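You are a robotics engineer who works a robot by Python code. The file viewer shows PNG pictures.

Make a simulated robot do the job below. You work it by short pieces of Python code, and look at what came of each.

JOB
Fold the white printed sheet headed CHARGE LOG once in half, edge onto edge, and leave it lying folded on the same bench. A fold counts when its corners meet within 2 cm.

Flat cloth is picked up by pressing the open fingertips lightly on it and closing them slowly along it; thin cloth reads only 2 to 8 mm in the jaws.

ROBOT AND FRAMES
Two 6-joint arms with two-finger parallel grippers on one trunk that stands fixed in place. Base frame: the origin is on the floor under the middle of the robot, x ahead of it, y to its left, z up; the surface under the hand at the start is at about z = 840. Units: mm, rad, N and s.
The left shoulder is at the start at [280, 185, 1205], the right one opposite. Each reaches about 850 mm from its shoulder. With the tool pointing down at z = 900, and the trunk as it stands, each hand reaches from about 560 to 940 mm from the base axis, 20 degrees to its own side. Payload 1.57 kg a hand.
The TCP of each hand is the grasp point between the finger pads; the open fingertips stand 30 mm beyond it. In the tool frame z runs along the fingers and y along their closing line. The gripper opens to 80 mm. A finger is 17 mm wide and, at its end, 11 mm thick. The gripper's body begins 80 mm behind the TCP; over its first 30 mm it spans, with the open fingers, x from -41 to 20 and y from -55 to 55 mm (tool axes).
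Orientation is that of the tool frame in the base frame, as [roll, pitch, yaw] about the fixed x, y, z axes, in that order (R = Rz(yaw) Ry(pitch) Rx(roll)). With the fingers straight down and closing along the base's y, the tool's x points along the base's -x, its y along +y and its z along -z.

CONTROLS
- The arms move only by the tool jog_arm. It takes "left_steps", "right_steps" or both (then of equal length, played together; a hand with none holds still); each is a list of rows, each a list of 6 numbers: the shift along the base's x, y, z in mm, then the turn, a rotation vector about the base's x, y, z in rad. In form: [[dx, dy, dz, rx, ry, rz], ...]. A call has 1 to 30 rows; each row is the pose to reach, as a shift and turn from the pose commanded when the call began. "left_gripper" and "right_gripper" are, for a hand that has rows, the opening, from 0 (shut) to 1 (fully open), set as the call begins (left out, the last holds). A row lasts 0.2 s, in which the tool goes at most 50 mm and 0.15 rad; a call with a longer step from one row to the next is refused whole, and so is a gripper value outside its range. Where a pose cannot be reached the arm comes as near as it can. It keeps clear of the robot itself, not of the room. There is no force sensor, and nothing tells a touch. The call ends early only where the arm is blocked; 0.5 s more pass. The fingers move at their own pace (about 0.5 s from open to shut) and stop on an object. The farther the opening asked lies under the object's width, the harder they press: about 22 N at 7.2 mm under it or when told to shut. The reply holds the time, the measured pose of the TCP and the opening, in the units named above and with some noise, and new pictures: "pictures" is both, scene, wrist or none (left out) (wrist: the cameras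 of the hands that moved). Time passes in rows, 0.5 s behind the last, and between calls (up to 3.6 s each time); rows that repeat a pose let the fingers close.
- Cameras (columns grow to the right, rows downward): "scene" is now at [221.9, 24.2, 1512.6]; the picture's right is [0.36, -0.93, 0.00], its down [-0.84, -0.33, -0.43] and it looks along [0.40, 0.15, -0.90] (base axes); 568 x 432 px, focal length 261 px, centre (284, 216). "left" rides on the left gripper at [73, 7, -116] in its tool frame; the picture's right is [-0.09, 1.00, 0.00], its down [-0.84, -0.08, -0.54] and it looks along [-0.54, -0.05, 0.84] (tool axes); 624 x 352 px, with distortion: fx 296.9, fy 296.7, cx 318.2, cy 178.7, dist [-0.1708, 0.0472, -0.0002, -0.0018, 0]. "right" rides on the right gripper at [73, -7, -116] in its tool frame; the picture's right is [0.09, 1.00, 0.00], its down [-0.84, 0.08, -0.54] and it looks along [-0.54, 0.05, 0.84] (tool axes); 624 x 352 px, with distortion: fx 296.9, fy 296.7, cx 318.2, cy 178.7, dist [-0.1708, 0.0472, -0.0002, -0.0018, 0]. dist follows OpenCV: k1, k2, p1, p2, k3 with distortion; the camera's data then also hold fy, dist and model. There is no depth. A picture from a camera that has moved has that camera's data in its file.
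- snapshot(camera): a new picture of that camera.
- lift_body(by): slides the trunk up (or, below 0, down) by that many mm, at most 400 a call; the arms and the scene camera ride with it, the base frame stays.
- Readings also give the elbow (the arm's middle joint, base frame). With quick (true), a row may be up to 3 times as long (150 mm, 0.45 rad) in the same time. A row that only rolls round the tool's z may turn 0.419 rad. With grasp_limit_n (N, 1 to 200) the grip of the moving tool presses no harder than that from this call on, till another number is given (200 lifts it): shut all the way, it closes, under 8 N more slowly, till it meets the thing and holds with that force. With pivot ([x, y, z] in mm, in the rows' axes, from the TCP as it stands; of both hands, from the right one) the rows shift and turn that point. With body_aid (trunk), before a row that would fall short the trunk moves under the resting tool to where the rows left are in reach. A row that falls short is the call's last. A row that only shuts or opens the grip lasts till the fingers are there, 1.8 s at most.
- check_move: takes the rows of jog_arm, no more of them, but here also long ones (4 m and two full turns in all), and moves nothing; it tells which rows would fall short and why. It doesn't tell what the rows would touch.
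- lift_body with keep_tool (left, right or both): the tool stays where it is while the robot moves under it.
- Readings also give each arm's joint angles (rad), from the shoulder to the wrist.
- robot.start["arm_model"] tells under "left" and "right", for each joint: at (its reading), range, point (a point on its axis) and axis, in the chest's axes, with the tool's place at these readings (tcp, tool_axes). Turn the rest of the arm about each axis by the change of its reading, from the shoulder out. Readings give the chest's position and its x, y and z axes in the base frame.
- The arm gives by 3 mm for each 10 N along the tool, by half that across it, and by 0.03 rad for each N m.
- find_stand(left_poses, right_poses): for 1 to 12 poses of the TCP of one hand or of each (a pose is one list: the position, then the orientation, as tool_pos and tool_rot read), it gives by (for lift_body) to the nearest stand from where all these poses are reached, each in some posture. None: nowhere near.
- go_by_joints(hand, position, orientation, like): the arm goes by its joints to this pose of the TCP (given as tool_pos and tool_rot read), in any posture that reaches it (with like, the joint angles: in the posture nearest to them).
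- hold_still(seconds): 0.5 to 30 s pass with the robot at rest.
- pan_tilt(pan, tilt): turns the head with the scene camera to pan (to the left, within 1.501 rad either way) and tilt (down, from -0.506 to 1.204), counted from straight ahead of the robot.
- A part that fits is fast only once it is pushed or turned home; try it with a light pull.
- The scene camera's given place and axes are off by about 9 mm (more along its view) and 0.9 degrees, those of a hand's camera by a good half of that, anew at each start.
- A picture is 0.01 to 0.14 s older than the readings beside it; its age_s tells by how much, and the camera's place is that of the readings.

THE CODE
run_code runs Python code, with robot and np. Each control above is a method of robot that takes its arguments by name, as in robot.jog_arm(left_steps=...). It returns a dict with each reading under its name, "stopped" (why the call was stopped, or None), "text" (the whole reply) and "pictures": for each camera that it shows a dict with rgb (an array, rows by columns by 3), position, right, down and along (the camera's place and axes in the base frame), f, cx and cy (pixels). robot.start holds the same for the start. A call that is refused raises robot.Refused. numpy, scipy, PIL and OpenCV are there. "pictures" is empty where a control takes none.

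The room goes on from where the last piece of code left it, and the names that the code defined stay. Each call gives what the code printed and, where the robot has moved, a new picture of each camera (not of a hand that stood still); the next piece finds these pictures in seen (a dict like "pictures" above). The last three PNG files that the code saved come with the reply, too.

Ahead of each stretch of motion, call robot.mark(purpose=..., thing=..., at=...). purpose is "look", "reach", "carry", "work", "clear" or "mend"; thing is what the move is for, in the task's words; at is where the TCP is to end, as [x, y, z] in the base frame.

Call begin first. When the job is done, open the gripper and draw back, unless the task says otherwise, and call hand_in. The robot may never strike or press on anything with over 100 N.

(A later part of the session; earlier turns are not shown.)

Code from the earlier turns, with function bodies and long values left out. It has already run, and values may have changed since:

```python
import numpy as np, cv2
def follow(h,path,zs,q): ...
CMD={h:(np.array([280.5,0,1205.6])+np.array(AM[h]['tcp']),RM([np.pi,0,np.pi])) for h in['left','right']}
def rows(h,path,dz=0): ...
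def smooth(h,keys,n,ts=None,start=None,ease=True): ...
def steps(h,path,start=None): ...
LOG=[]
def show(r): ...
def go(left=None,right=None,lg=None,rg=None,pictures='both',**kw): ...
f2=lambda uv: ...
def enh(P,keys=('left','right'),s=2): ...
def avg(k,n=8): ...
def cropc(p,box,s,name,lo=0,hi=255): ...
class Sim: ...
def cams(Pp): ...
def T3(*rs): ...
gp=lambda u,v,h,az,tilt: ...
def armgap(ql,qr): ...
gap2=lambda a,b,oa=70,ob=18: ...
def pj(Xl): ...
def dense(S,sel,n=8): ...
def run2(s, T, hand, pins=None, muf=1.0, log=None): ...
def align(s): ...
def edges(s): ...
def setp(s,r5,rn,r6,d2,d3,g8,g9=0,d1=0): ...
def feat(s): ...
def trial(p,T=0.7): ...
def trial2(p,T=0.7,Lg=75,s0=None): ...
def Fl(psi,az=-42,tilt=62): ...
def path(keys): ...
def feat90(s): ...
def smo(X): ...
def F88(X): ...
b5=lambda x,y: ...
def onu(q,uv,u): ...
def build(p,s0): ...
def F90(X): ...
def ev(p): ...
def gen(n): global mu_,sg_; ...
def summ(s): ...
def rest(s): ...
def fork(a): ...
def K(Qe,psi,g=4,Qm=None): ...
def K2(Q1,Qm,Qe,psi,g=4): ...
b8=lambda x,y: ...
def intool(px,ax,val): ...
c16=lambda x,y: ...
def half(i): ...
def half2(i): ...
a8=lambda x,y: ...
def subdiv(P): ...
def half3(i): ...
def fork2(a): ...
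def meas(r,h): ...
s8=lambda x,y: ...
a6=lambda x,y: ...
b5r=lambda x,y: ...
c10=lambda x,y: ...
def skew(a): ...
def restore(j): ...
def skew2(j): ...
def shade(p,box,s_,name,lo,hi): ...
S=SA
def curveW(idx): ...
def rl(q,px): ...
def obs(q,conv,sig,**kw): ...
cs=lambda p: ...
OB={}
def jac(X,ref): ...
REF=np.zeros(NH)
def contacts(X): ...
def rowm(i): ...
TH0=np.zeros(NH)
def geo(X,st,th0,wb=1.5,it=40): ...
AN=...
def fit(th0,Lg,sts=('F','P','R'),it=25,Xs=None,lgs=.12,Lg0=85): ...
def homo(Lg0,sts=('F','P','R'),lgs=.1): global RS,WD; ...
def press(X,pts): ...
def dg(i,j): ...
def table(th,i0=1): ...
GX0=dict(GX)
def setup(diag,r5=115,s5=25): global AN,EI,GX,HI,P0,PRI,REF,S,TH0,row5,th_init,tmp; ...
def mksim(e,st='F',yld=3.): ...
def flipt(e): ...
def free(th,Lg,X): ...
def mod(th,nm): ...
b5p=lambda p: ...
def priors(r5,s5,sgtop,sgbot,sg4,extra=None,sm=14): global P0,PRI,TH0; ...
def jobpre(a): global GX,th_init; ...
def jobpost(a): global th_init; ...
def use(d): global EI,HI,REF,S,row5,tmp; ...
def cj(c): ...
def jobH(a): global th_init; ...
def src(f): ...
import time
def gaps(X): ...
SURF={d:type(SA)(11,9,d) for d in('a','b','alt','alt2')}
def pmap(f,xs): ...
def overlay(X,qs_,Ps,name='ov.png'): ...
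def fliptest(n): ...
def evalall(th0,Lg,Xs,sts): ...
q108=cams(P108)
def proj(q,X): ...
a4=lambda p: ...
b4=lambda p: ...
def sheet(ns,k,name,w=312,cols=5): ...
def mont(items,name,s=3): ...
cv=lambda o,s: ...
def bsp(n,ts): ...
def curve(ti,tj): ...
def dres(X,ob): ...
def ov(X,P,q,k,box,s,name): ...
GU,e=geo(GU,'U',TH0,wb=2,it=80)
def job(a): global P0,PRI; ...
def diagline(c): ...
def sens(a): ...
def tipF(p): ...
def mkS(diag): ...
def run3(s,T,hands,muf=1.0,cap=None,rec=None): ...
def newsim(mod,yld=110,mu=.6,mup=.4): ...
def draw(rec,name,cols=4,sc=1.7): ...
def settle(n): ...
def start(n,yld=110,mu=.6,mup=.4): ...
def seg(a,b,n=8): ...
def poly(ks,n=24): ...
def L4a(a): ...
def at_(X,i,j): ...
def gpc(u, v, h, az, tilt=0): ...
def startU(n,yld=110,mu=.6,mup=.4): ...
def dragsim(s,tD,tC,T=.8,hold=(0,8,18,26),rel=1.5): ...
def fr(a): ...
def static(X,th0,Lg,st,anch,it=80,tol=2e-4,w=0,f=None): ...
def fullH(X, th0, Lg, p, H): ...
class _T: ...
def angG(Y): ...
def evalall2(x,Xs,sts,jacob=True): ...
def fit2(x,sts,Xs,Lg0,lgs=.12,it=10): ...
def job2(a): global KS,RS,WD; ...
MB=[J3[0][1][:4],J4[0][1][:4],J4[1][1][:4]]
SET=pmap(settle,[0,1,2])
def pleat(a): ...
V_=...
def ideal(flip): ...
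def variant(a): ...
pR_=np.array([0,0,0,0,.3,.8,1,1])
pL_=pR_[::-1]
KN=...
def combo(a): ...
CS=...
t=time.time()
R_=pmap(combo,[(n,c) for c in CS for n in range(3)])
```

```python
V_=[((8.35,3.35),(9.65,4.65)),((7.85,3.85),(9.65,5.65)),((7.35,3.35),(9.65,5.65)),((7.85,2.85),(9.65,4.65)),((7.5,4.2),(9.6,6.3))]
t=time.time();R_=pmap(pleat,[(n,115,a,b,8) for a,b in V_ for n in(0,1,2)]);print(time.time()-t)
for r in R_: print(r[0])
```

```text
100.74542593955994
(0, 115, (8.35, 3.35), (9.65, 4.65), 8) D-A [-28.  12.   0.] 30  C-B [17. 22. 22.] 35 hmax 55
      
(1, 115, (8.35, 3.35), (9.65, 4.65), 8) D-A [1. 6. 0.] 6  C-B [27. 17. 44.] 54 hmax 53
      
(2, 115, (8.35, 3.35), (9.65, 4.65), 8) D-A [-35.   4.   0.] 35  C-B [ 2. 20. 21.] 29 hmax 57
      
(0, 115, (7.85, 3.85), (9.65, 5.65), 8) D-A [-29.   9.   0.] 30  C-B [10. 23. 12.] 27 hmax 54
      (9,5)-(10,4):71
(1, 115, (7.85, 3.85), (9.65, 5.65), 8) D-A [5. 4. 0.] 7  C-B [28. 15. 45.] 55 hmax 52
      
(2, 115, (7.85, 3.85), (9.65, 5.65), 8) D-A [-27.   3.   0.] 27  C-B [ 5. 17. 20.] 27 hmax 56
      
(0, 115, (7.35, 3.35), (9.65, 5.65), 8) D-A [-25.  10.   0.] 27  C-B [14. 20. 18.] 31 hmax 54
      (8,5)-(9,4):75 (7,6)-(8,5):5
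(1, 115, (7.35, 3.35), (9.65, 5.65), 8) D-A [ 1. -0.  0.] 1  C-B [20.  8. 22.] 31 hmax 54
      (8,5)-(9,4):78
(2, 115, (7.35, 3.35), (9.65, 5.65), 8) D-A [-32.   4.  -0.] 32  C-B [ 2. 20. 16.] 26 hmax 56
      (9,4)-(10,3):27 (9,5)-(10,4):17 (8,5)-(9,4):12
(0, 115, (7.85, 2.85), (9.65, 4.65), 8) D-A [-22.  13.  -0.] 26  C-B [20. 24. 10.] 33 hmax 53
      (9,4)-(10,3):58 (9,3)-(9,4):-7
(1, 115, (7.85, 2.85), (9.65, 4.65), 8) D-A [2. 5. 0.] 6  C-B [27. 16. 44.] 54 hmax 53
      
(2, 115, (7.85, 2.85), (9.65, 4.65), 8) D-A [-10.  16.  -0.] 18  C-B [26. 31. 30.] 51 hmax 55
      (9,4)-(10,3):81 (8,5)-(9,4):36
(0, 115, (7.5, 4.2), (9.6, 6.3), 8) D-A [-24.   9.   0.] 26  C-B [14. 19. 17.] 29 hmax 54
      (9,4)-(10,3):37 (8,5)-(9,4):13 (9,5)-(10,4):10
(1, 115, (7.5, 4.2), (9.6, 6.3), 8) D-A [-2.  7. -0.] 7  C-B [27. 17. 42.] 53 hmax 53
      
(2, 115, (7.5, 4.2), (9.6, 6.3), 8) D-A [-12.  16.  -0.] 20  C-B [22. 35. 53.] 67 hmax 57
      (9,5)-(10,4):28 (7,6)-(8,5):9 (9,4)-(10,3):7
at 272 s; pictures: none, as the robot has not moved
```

```python
p1,p2=at_(GU,7.35,4.35),at_(GU,9.65,6.65);c=(p1+p2)/2;azp=np.degrees(np.arctan2(*(p2-p1)[1::-1]))+90
print(p1.round(),p2.round(),c.round(),azp,np.linalg.norm((p2-p1)[:2]))
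r0=LOG[-1];print({k:np.round(v,2) for k,v in r0.items() if 'joint' in k or 'tool' in k or 'open' in k or 'chest' in k and k!='text'})
for tl in(0,5):
    keys_=[gpc(-35,-88,80,25,5),gpc(c[0],c[1],66,azp,tl),gpc(c[0],c[1],30,azp,tl),gpc(c[0],c[1],0,azp,tl)]
    path=smooth('right',keys_,20);print(steps('right',path),min(gap2(CMD['left'],p,60,80) for p in path))
    print(robot.check_move(right_steps=rows('right',path))['text'][:300])
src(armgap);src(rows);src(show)
```

```text
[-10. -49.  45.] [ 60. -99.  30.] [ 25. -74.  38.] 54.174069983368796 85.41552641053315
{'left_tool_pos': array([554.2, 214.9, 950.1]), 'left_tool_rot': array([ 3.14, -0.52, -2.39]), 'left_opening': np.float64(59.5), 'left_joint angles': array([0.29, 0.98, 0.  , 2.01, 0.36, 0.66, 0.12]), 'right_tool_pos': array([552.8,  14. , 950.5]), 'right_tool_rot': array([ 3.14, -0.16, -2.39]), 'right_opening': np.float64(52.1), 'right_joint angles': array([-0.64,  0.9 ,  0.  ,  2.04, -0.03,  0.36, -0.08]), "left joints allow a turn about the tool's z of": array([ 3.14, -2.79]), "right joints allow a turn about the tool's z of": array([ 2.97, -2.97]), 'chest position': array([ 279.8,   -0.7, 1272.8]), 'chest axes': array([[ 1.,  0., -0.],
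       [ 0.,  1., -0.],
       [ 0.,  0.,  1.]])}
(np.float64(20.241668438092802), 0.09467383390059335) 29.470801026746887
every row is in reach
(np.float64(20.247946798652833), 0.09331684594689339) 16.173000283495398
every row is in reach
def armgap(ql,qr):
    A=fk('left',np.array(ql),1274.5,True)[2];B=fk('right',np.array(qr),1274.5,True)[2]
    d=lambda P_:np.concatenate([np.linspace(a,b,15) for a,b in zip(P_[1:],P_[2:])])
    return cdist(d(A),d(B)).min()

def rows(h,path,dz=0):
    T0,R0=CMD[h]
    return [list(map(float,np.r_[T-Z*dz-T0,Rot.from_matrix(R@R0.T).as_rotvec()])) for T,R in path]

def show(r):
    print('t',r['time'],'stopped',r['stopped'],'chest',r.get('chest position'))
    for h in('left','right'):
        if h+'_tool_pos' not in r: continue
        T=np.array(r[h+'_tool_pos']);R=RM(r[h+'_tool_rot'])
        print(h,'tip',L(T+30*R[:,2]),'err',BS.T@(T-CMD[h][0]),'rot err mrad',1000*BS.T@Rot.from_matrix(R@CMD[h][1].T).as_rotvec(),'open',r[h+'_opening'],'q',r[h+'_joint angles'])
at 272 s; pictures: scene
```

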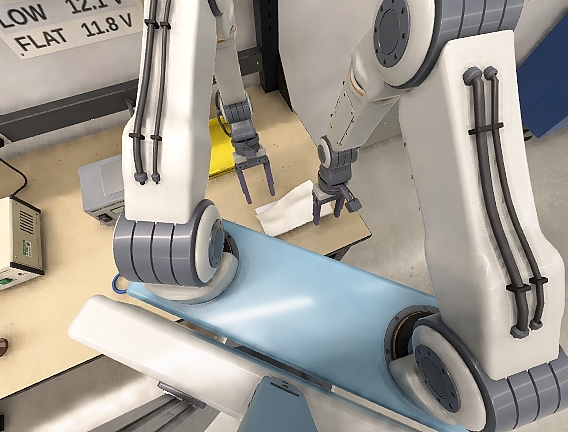

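```python
pRr=smooth('right',[gpc(-30,-88,78,26,5),gpc(c[0],c[1],56,azp,0)],10)
pLl=smooth('left',[gp(82,48,62,33,50)],10)
ql_,qr_=np.array(r0['left_joint angles']),np.array(r0['right_joint angles'])
fl,fr_=follow('left',pLl,1274.5,ql_),follow('right',pRr,1274.5,qr_)
print(steps('right',pRr),steps('left',pLl),[round(gap2(a,b,60,80)) for a,b in zip(pLl,pRr)],[round(armgap(a[0],b[0])) for a,b in zip(fl,fr_)],np.round(fl[-1][0],2),fl[-1][1],np.round(fr_[-1][0],2))
dn=gpc(c[0],c[1],0,azp,0);print(gap2(pLl[-1],dn,60,80),armgap(fl[-1][0],follow('right',[dn],1274.5,fr_[-1][0])[0][0]))
print(robot.check_move(left_steps=rows('left',pLl),right_steps=rows('right',pRr))['text'][:200])
```

```text
(np.float64(14.258180156669336), 0.11911896455304531) (np.float64(6.580551966021386), 0.08319849989068615) [72, 71, 73, 77, 85, 93, 100, 104, 105, 101] [240, 240, 241, 241, 244, 247, 250, 254, 258, 261] [0.61 1.25 0.   1.71 0.63 1.02 0.15] 2.8906026593476173e-12 [-0.72  1.05  0.    1.7  -0.    0.39 -0.98]
76.36687678194136 259.81845524191766
every row is in reach
at 272 s; pictures: scene
```

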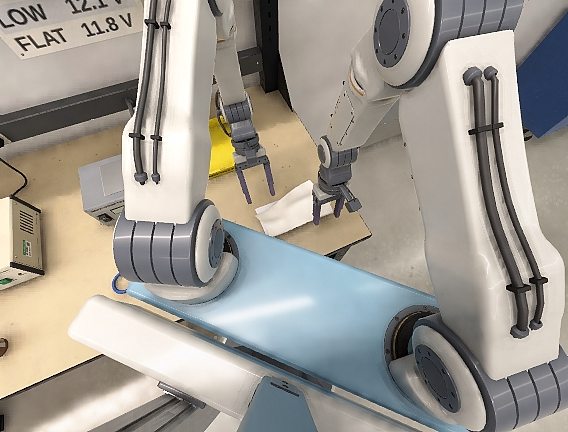

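```python
pRr=smooth('right',[gpc(-30,-88,78,26,5),gpc(c[0],c[1],58,azp,0)],10)
robot.mark(purpose='mend',thing='raised right corner of the folded CHARGE LOG sheet',at=[float(x) for x in pRr[-1][0]])
r=go(left=pLl,right=pRr,rg=0.98,lg=0.75,pictures=None)
P109={k:avg(k,10) for k in ('left','right','scene')};q109=cams(P109)
enh(P109);cropc(P109['scene'],(240,170,340,255),10,'scene.png')
```

```text
t 274.2 stopped None chest [279.9, -0.7, 1272.8]
left tip [76.08 44.58 61.37] err [-0.78 -0.23 -0.68] rot err mrad [ 0.66  3.21 -3.65] open 59.5 q [0.609, 1.248, 0.0, 1.703, 0.63, 1.025, 0.15]
right tip [ 24.93 -74.61  57.7 ] err [ 0.04 -0.81 -0.3 ] rot err mrad [-1.97  0.69 -3.45] open 78.1 q [-0.726, 1.045, 0.0, 1.702, -0.005, 0.394, -0.967]
at 274 s; pictures: scene, right, left, left.png, right.png, scene.png
```

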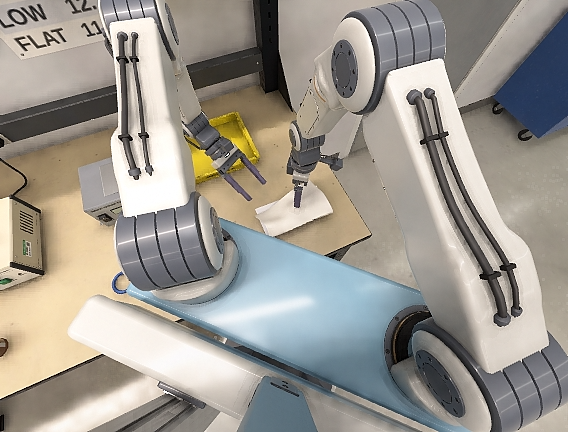

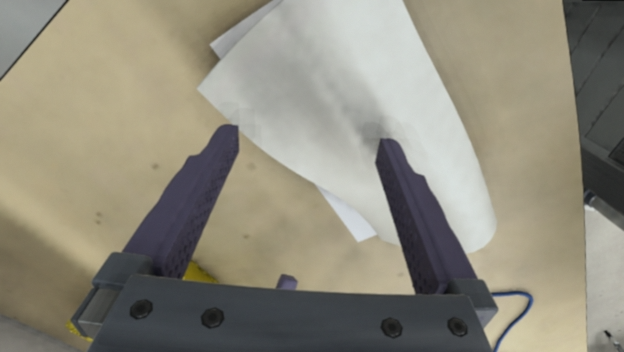

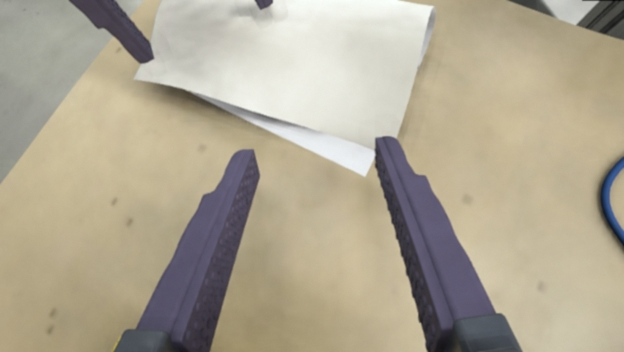

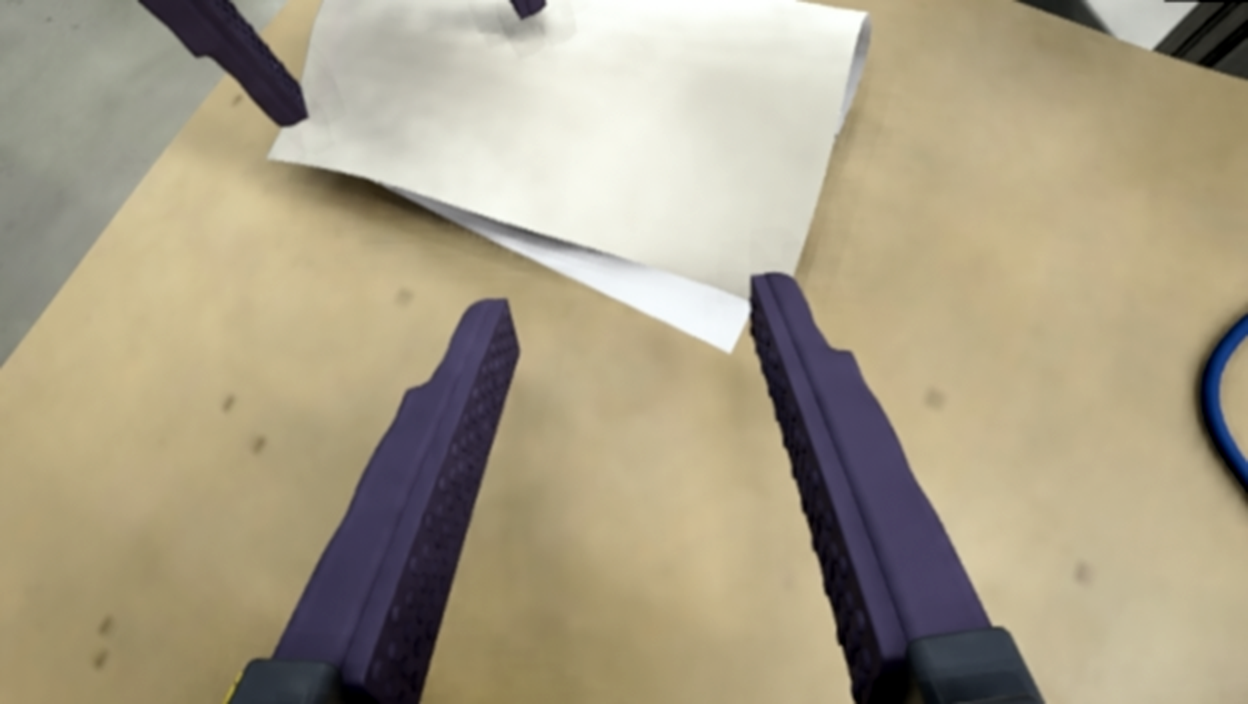

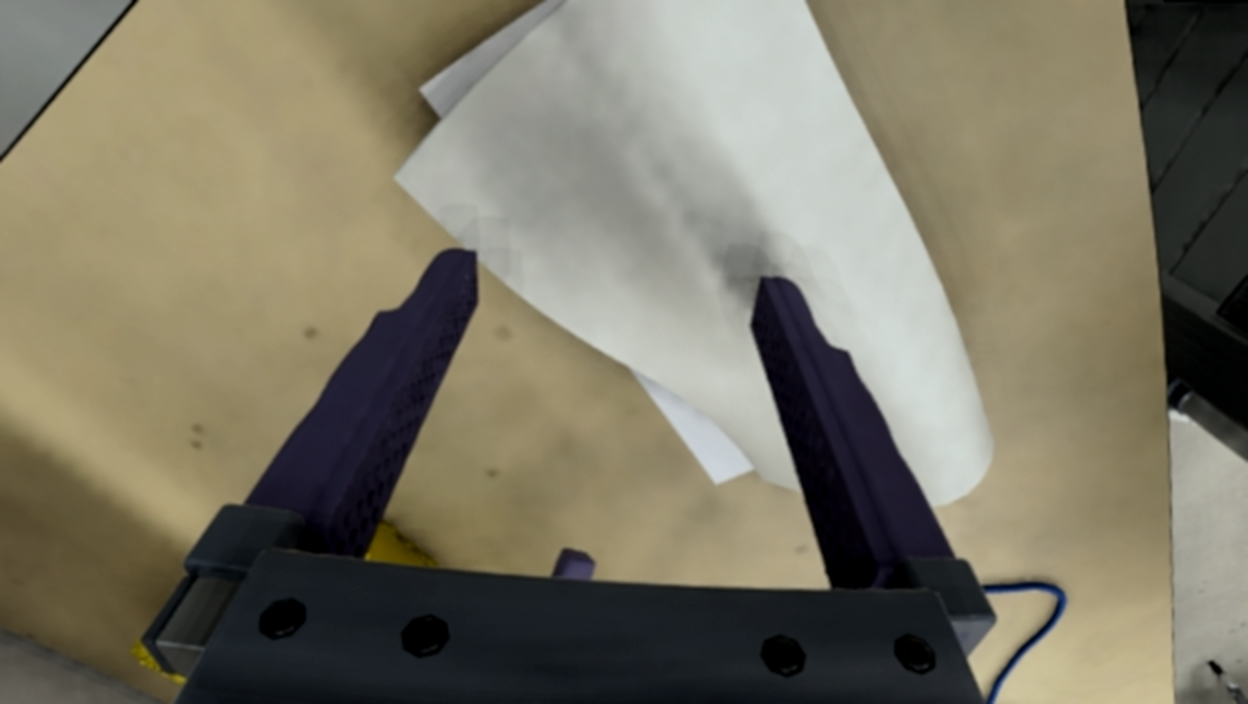

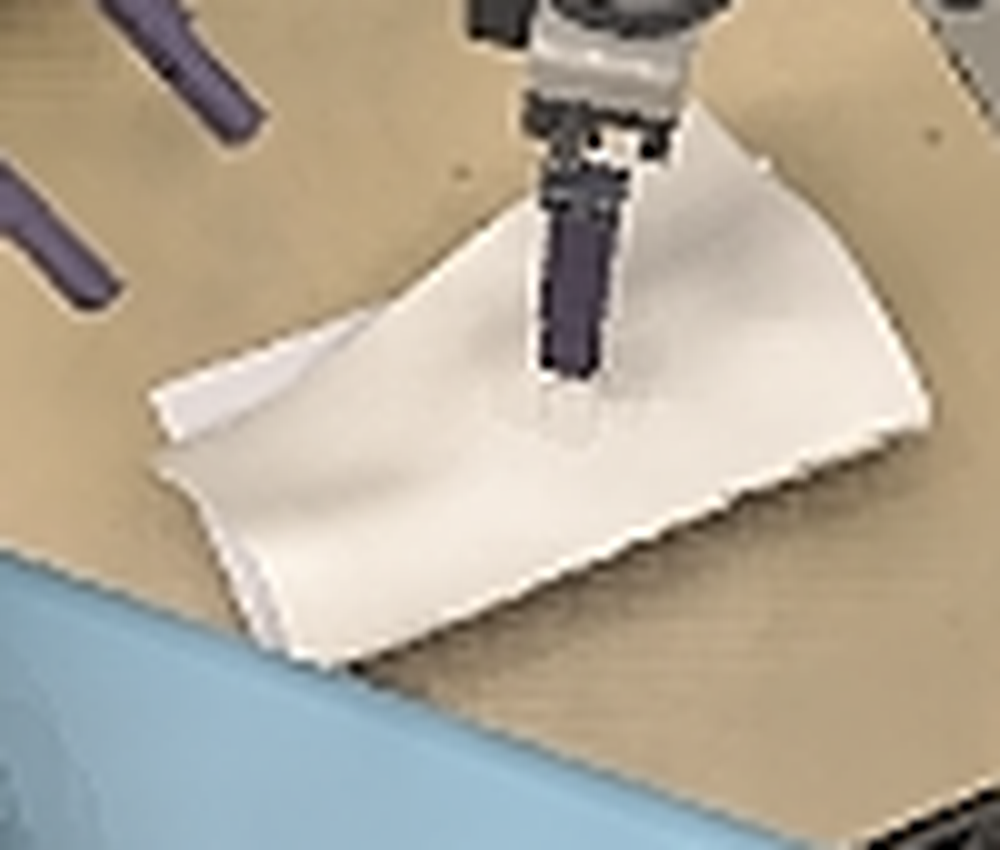

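```python
ql,qr,qs=q109
print('B',T3((qr,f2((419,90))),(q108[1],f2((498,519))),(qs,c10(765,158))))
print('C',T3((qr,f2((394,178))),(ql,f2((267,158))),(q108[0],f2((215,450))),(q108[1],f2((527,574)))))
print('A',T3((qr,f2((717,485))),(ql,f2((731,353))),(qs,c10(150,397))))
OB['U']+=obs(qr,f2,1.,B=(419,90),C=(394,178),A=(717,485),br=[(480,48),(540,5)],bf=[(435,112),(665,415),(690,452)],tr=[(440,120),(500,62),(560,5)],tf=[(440,225),(500,283),(560,327),(630,369),(690,407),(740,452)],tl=[(960,500),(985,478),(993,445)],si=[(820,30),(870,135),(920,240),(960,335),(985,415)])+\
 obs(ql,f2,1.,C=(267,158),A=(731,353),tf=[(320,167),(380,182),(460,208),(540,234),(620,258),(700,283)],bf=[(440,213),(540,262),(640,310)],tr=[(300,80),(318,15)],tl=[(805,250),(825,170),(845,90),(860,30)],bl=[(742,332),(848,112),(868,50)])+\
 obs(qs,cs,1.5,B=(765,158),tr=[(745,152),(800,202),(845,255),(890,335),(920,385)])
setup('b',90,20);GU,e=geo(GU,'U',TH0,wb=2,it=80);GX0['U']=GU.copy();print(e,gaps(GU));print(table(jac(GU,REF)[0],3))
for j in (0,2,4,6,8): print(np.round(GU.reshape(11,9,3)[:,j]).astype(int).tolist())
ov(GU,P109,qr,'right',(180,0,520,260),4,'a.png');ov(GU,P109,ql,'left',(110,0,450,190),4,'b.png')
```

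```text
B (array([  60. , -150.7,    4. ]), [2.0, 1.1, 1.7])
C (array([  75.2, -132.3,   26.7]), [2.2, 2.1, 0.8, 2.0])
A (array([55.4, 67.5, -1.7]), [3.1, 1.5, 1.9])
1.2245884637193543 D-A [-23.   9.   3.] 25  C-B [16. 17. 20.] 31 hmax 59
r3   13   13   14   15   15   15   13   11 |d  -3  -1  -1  -2  -2  -1  -1   0 |c   1   0   1   1   1   1   1
r4   46   46   47   50   55   59   62   63 |d  -2   1   3   5   5   4   2   2 |c   2  -1  -2  -3  -3  -2  -1
r5   58   63   66   66   65   65   69   75 |d   9   7   5   4   4   7  11  20 |c  -5  -4  -3  -3  -4  -6  -8
r6   58   53   49   46   43   37   26    8 |d  -1  -1   0  -1  -2  -4  -6  -5 |c   0   0   0   1   3   5  10
r7   38   40   43   47   46   43   39   28 |d   2   5   5  -3  -7 -12 -22  -3 |c  -2  -4  -4   2   5   9  22
r8    8    5   -1   -7  -12  -12   -4    0 |d   0  -4 -13 -13 -12 -11   3   9 |c   1   2   3   6   5   1  17
r9   -6   -7   -6  -13  -11   -8  -10   -9 |d  -6 -11 -23  -9  -7   0  11  -6 |c   3   1  10   4   2   2  16
[[56, 67, -1], [28, 67, 0], [0, 66, 0], [-28, 66, 2], [-55, 65, 10], [-69, 64, 34], [-56, 63, 59], [-28, 66, 59], [-7, 70, 41], [12, 73, 21], [33, 76, 2]]
[[57, 13, 4], [29, 13, 1], [1, 12, 1], [-27, 12, 2], [-54, 11, 8], [-69, 10, 33], [-52, 10, 55], [-24, 13, 55], [-3, 16, 36], [16, 19, 16], [40, 23, 3]]
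[[57, -41, 7], [29, -41, 4], [2, -42, 2], [-26, -42, 1], [-54, -43, 6], [-66, -44, 32], [-46, -43, 52], [-19, -40, 53], [2, -37, 33], [26, -33, 21], [53, -28, 17]]
[[58, -95, 9], [30, -95, 5], [2, -96, 2], [-25, -96, 0], [-53, -97, 5], [-62, -97, 31], [-40, -96, 49], [-13, -93, 51], [11, -90, 37], [38, -85, 32], [65, -79, 30]]
[[59, -149, 8], [31, -149, 3], [3, -150, 1], [-25, -150, 0], [-52, -151, 4], [-60, -151, 31], [-33, -149, 40], [-6, -147, 46], [21, -142, 40], [47, -137, 31], [75, -132, 27]]
at 274 s; pictures: a.png, b.png
```

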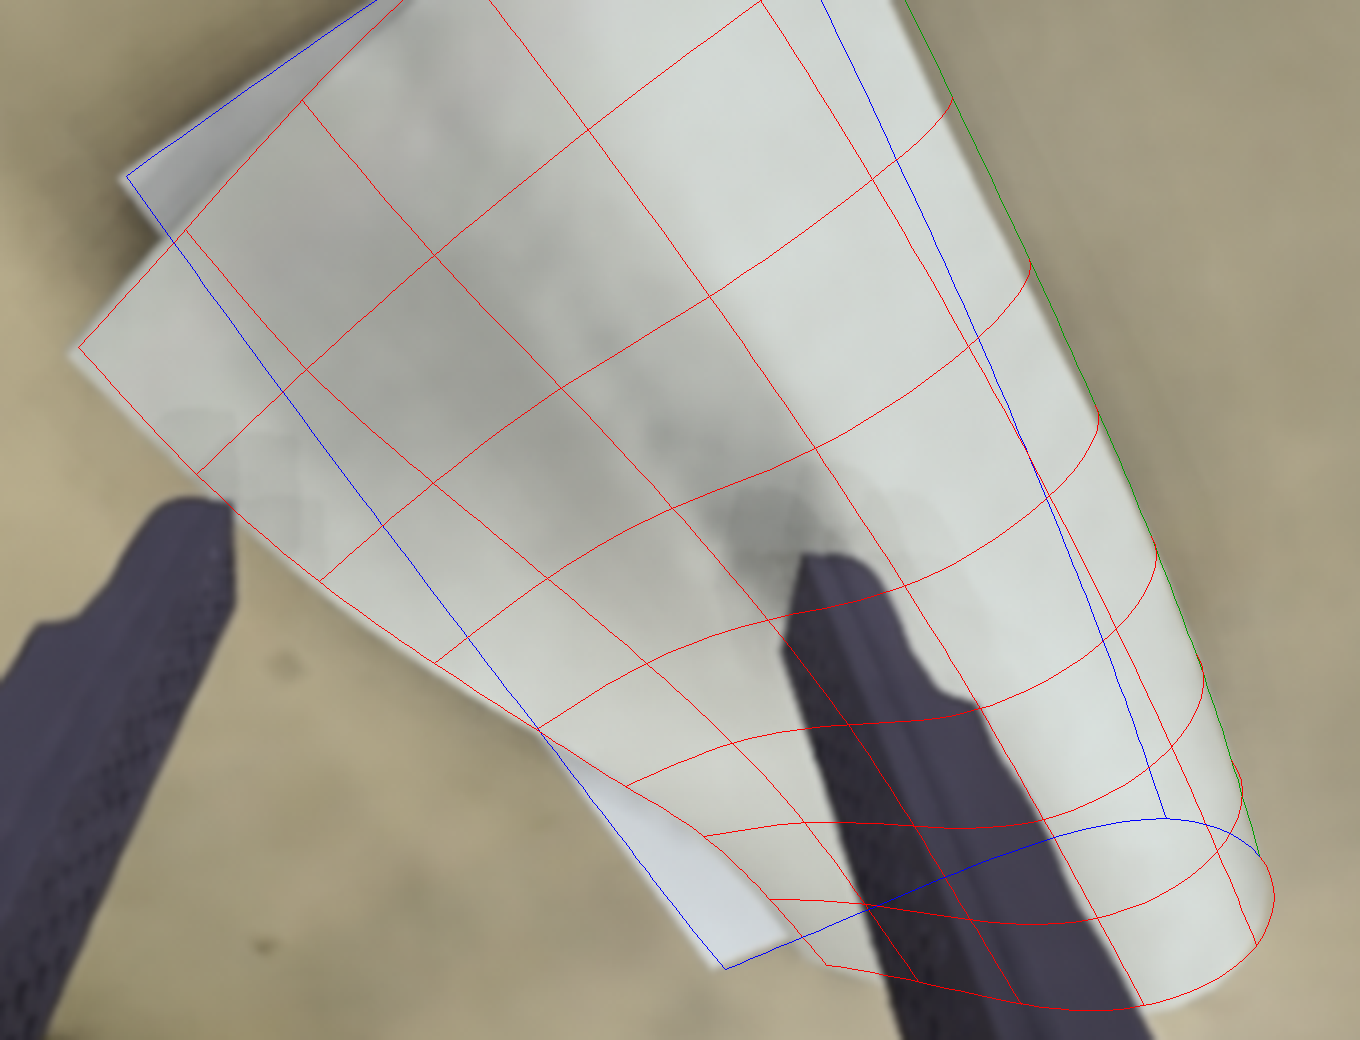

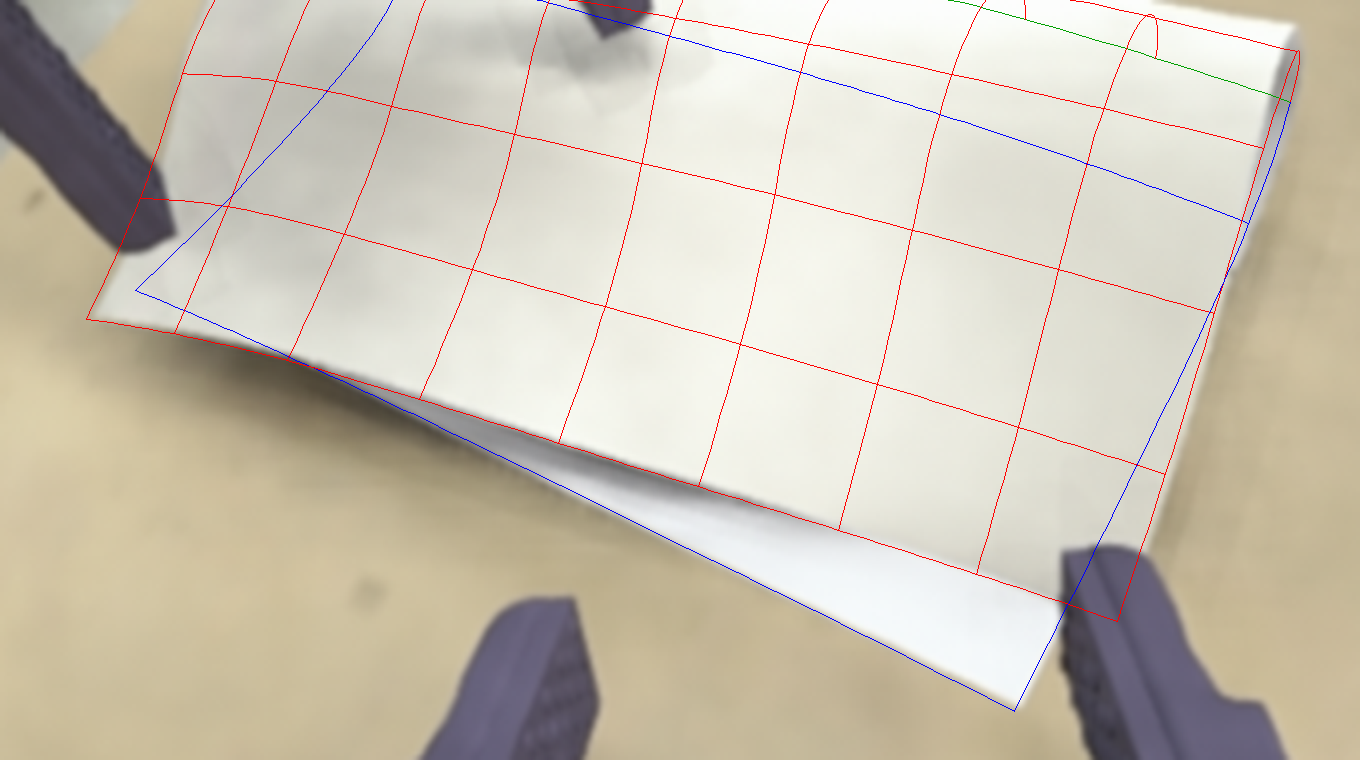

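```python
cc=c+np.array([-1.5,1.0,0])
path=[gpc(c[0]+(cc[0]-c[0])*a,c[1]+(cc[1]-c[1])*a,h,azp,0) for a,h in((.2,51),(.4,42),(.6,33),(.8,24),(1,16),(1,9),(1,4.5),(1,1.8),(1,.3),(1,-.2))]
robot.mark(purpose='mend',thing='raised right corner of the folded CHARGE LOG sheet: press it down',at=[float(x) for x in path[-1][0]])
r=go(right=path,pictures=None)
P110={k:avg(k,10) for k in ('left','right','scene')};q110=cams(P110)
enh(P110);cropc(P110['scene'],(240,170,340,255),10,'scene.png')
```

```text
t 276.7 stopped None chest [279.6, -0.7, 1272.9]
left tip [75.75 44.48 61.37] err [-1.13 -0.31 -0.68] rot err mrad [ 0.13  2.86 -2.89] open 59.5 q [0.609, 1.248, 0.0, 1.703, 0.63, 1.023, 0.15]
right tip [ 22.99 -72.93   1.6 ] err [-0.13 -0.23  1.8 ] rot err mrad [ 1.8   9.31 -2.47] open 78.2 q [-0.721, 1.197, 0.0, 1.616, 0.007, 0.335, -0.983]
at 277 s; pictures: scene, right, left.png, right.png, scene.png
```

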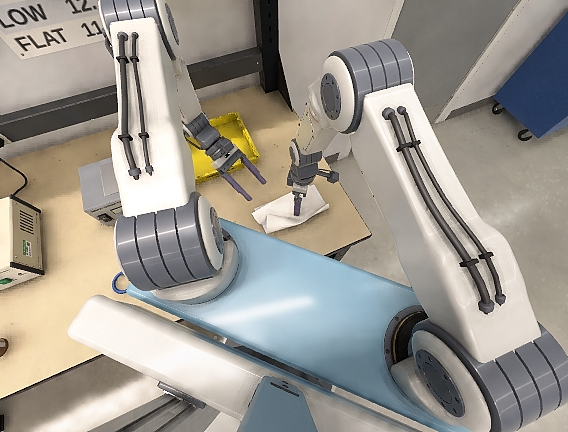

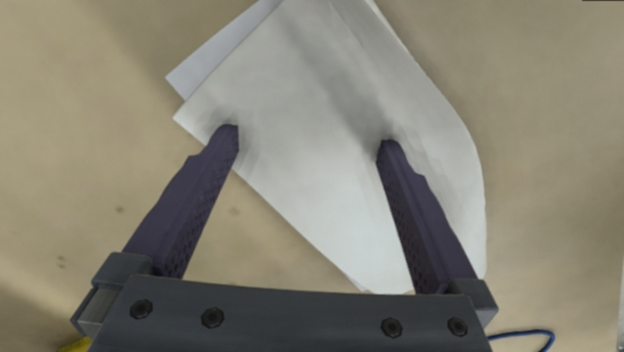

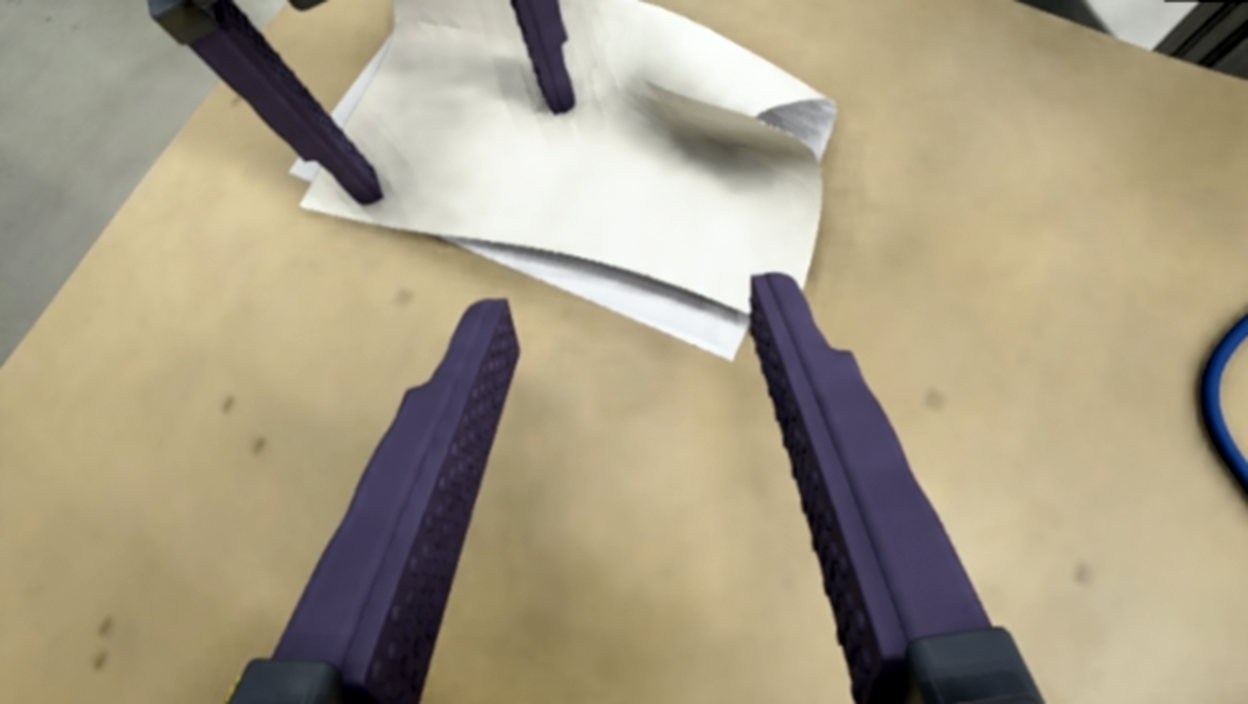

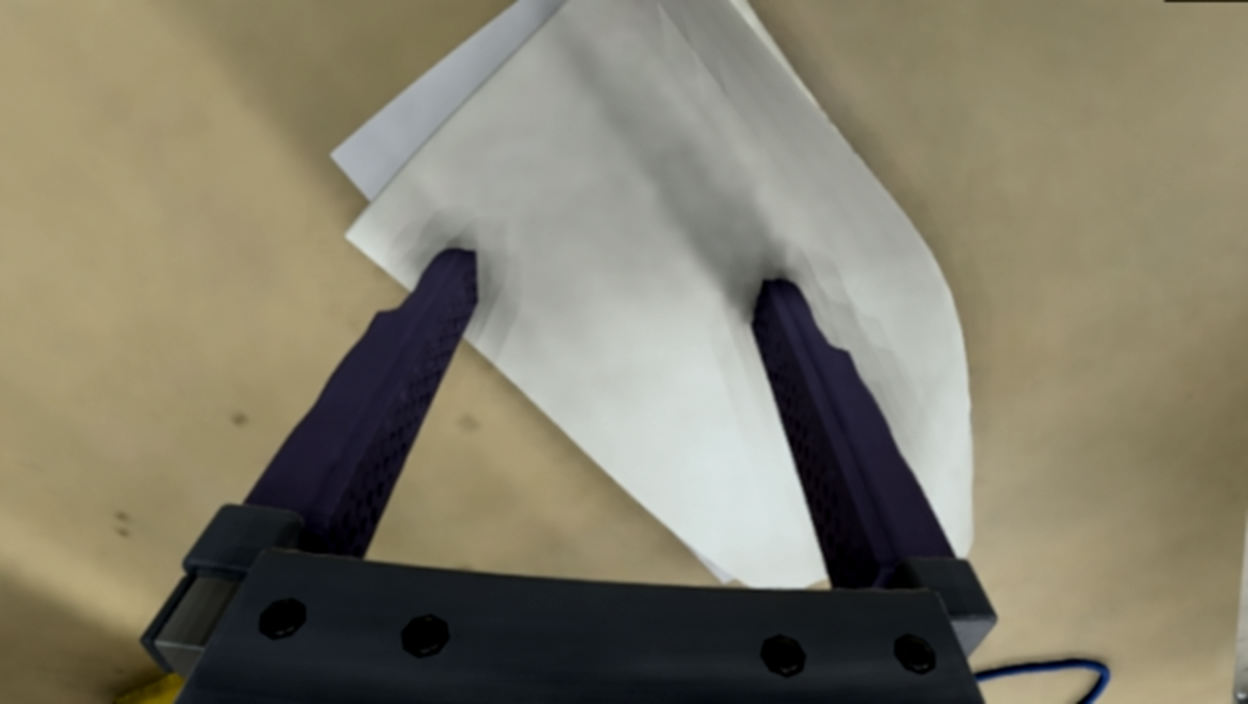

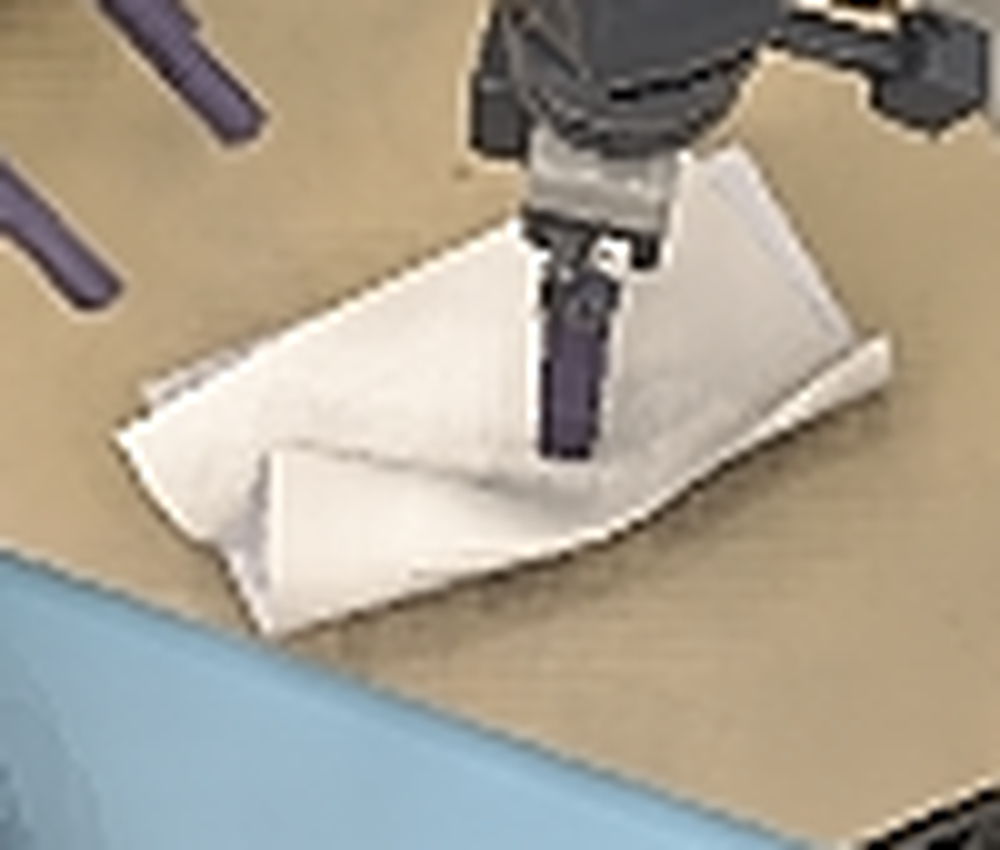

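```python
cropc(P110['left'],(280,0,450,170),7,'a.png',60,255)
cropc(P110['scene'],(245,200,300,240),22,'b.png',100,255)
shade(P110['right'],(160,0,500,300),4,'c.png',110,225)
```

```text
at 277 s; pictures: a.png, b.png, c.png
```

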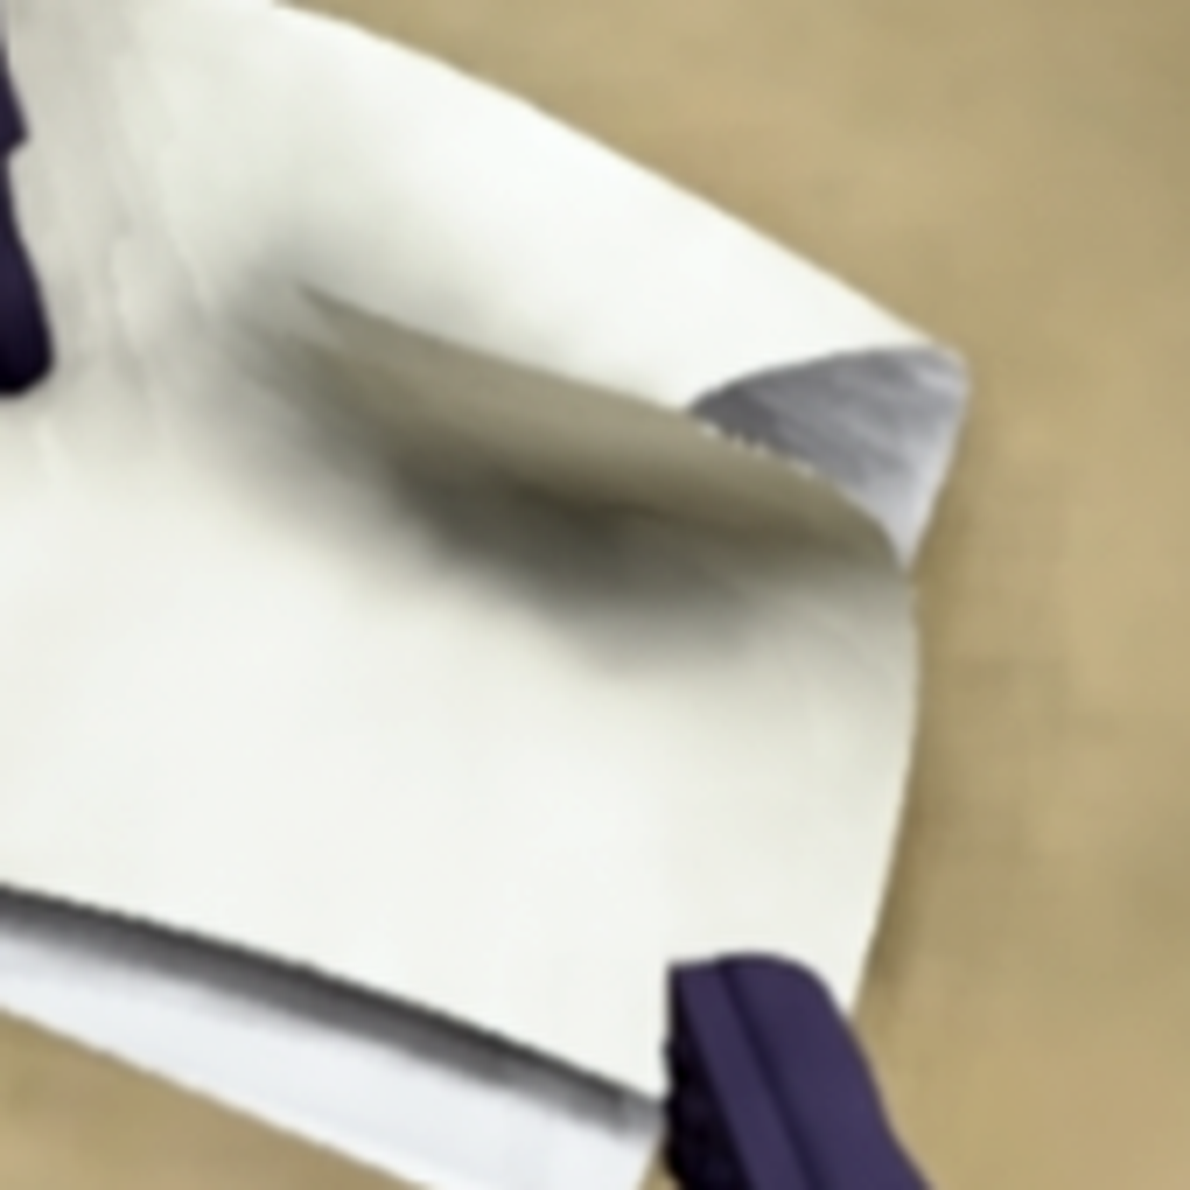

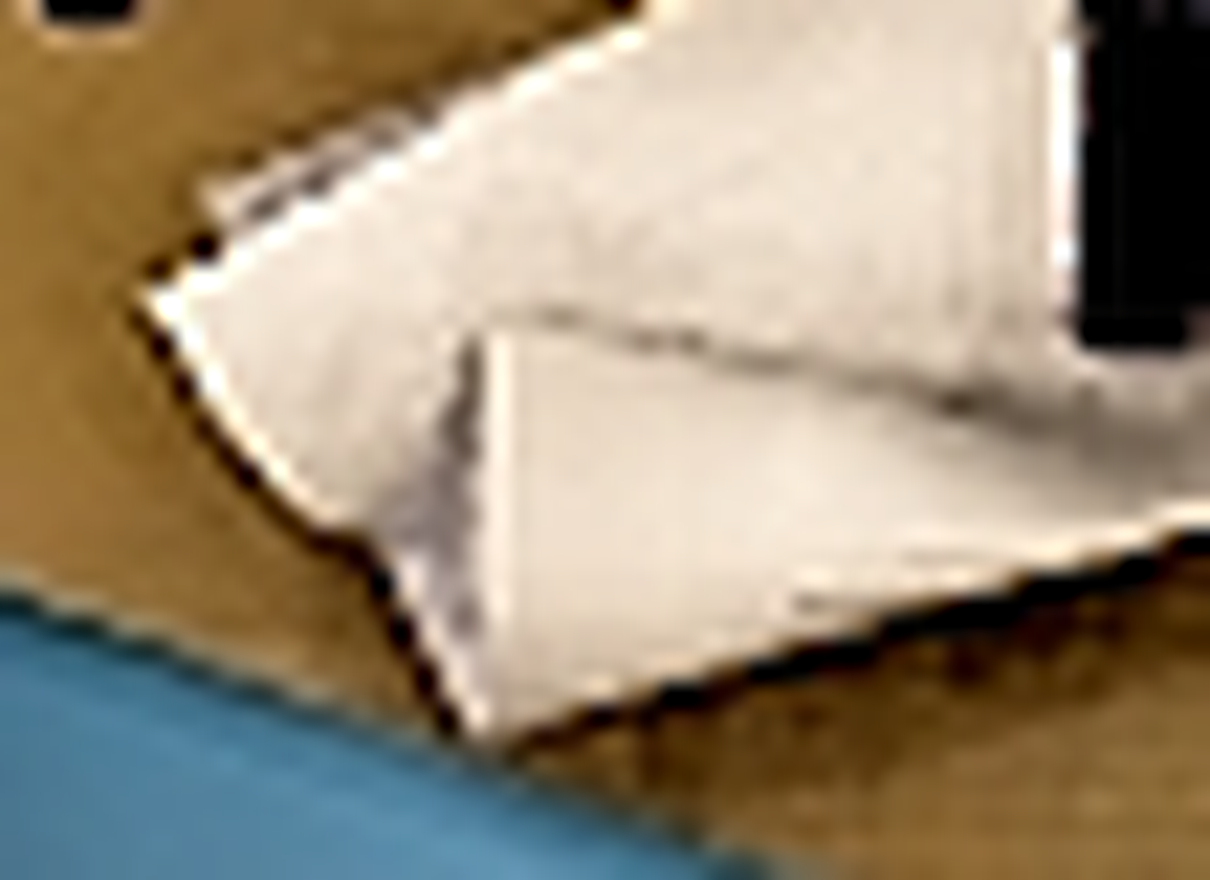

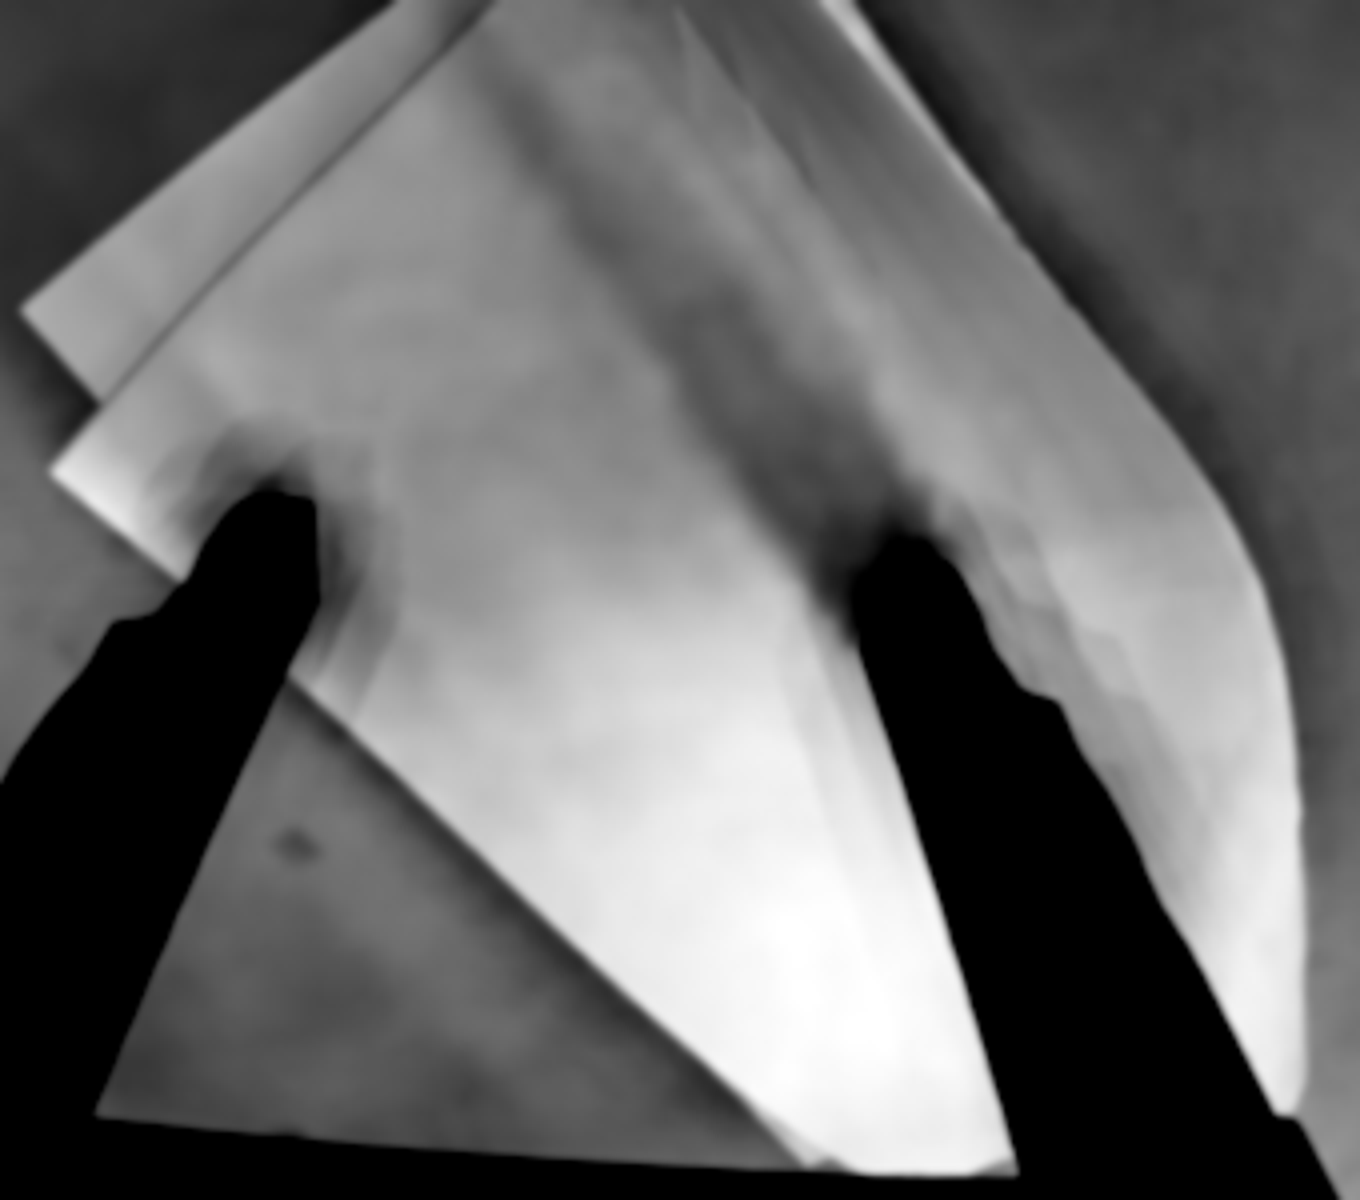

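```python
robot.mark(purpose='mend',thing='raised right corner of the folded CHARGE LOG sheet: bend it back down',at=[float(x) for x in CMD['right'][0]])
r=go(right=[CMD['right']]*2,rg=57/80,pictures=None)
P111={k:avg(k,10) for k in ('left','right','scene')};q111=cams(P111)
enh(P111);cropc(P111['scene'],(240,170,340,255),10,'scene.png')
```

```text
t 277.6 stopped None chest [279.5, -0.7, 1272.9]
left tip [75.75 44.48 61.47] err [-1.13 -0.31 -0.58] rot err mrad [ 0.13  2.86 -2.89] open 59.5 q [0.609, 1.248, 0.0, 1.703, 0.63, 1.023, 0.15]
right tip [ 24.97 -74.22   1.1 ] err [ 1.82 -1.66  1.3 ] rot err mrad [6.19 8.59 1.55] open 56.8 q [-0.719, 1.197, 0.0, 1.614, 0.017, 0.337, -1.0]
at 278 s; pictures: scene, right, left.png, right.png, scene.png
```

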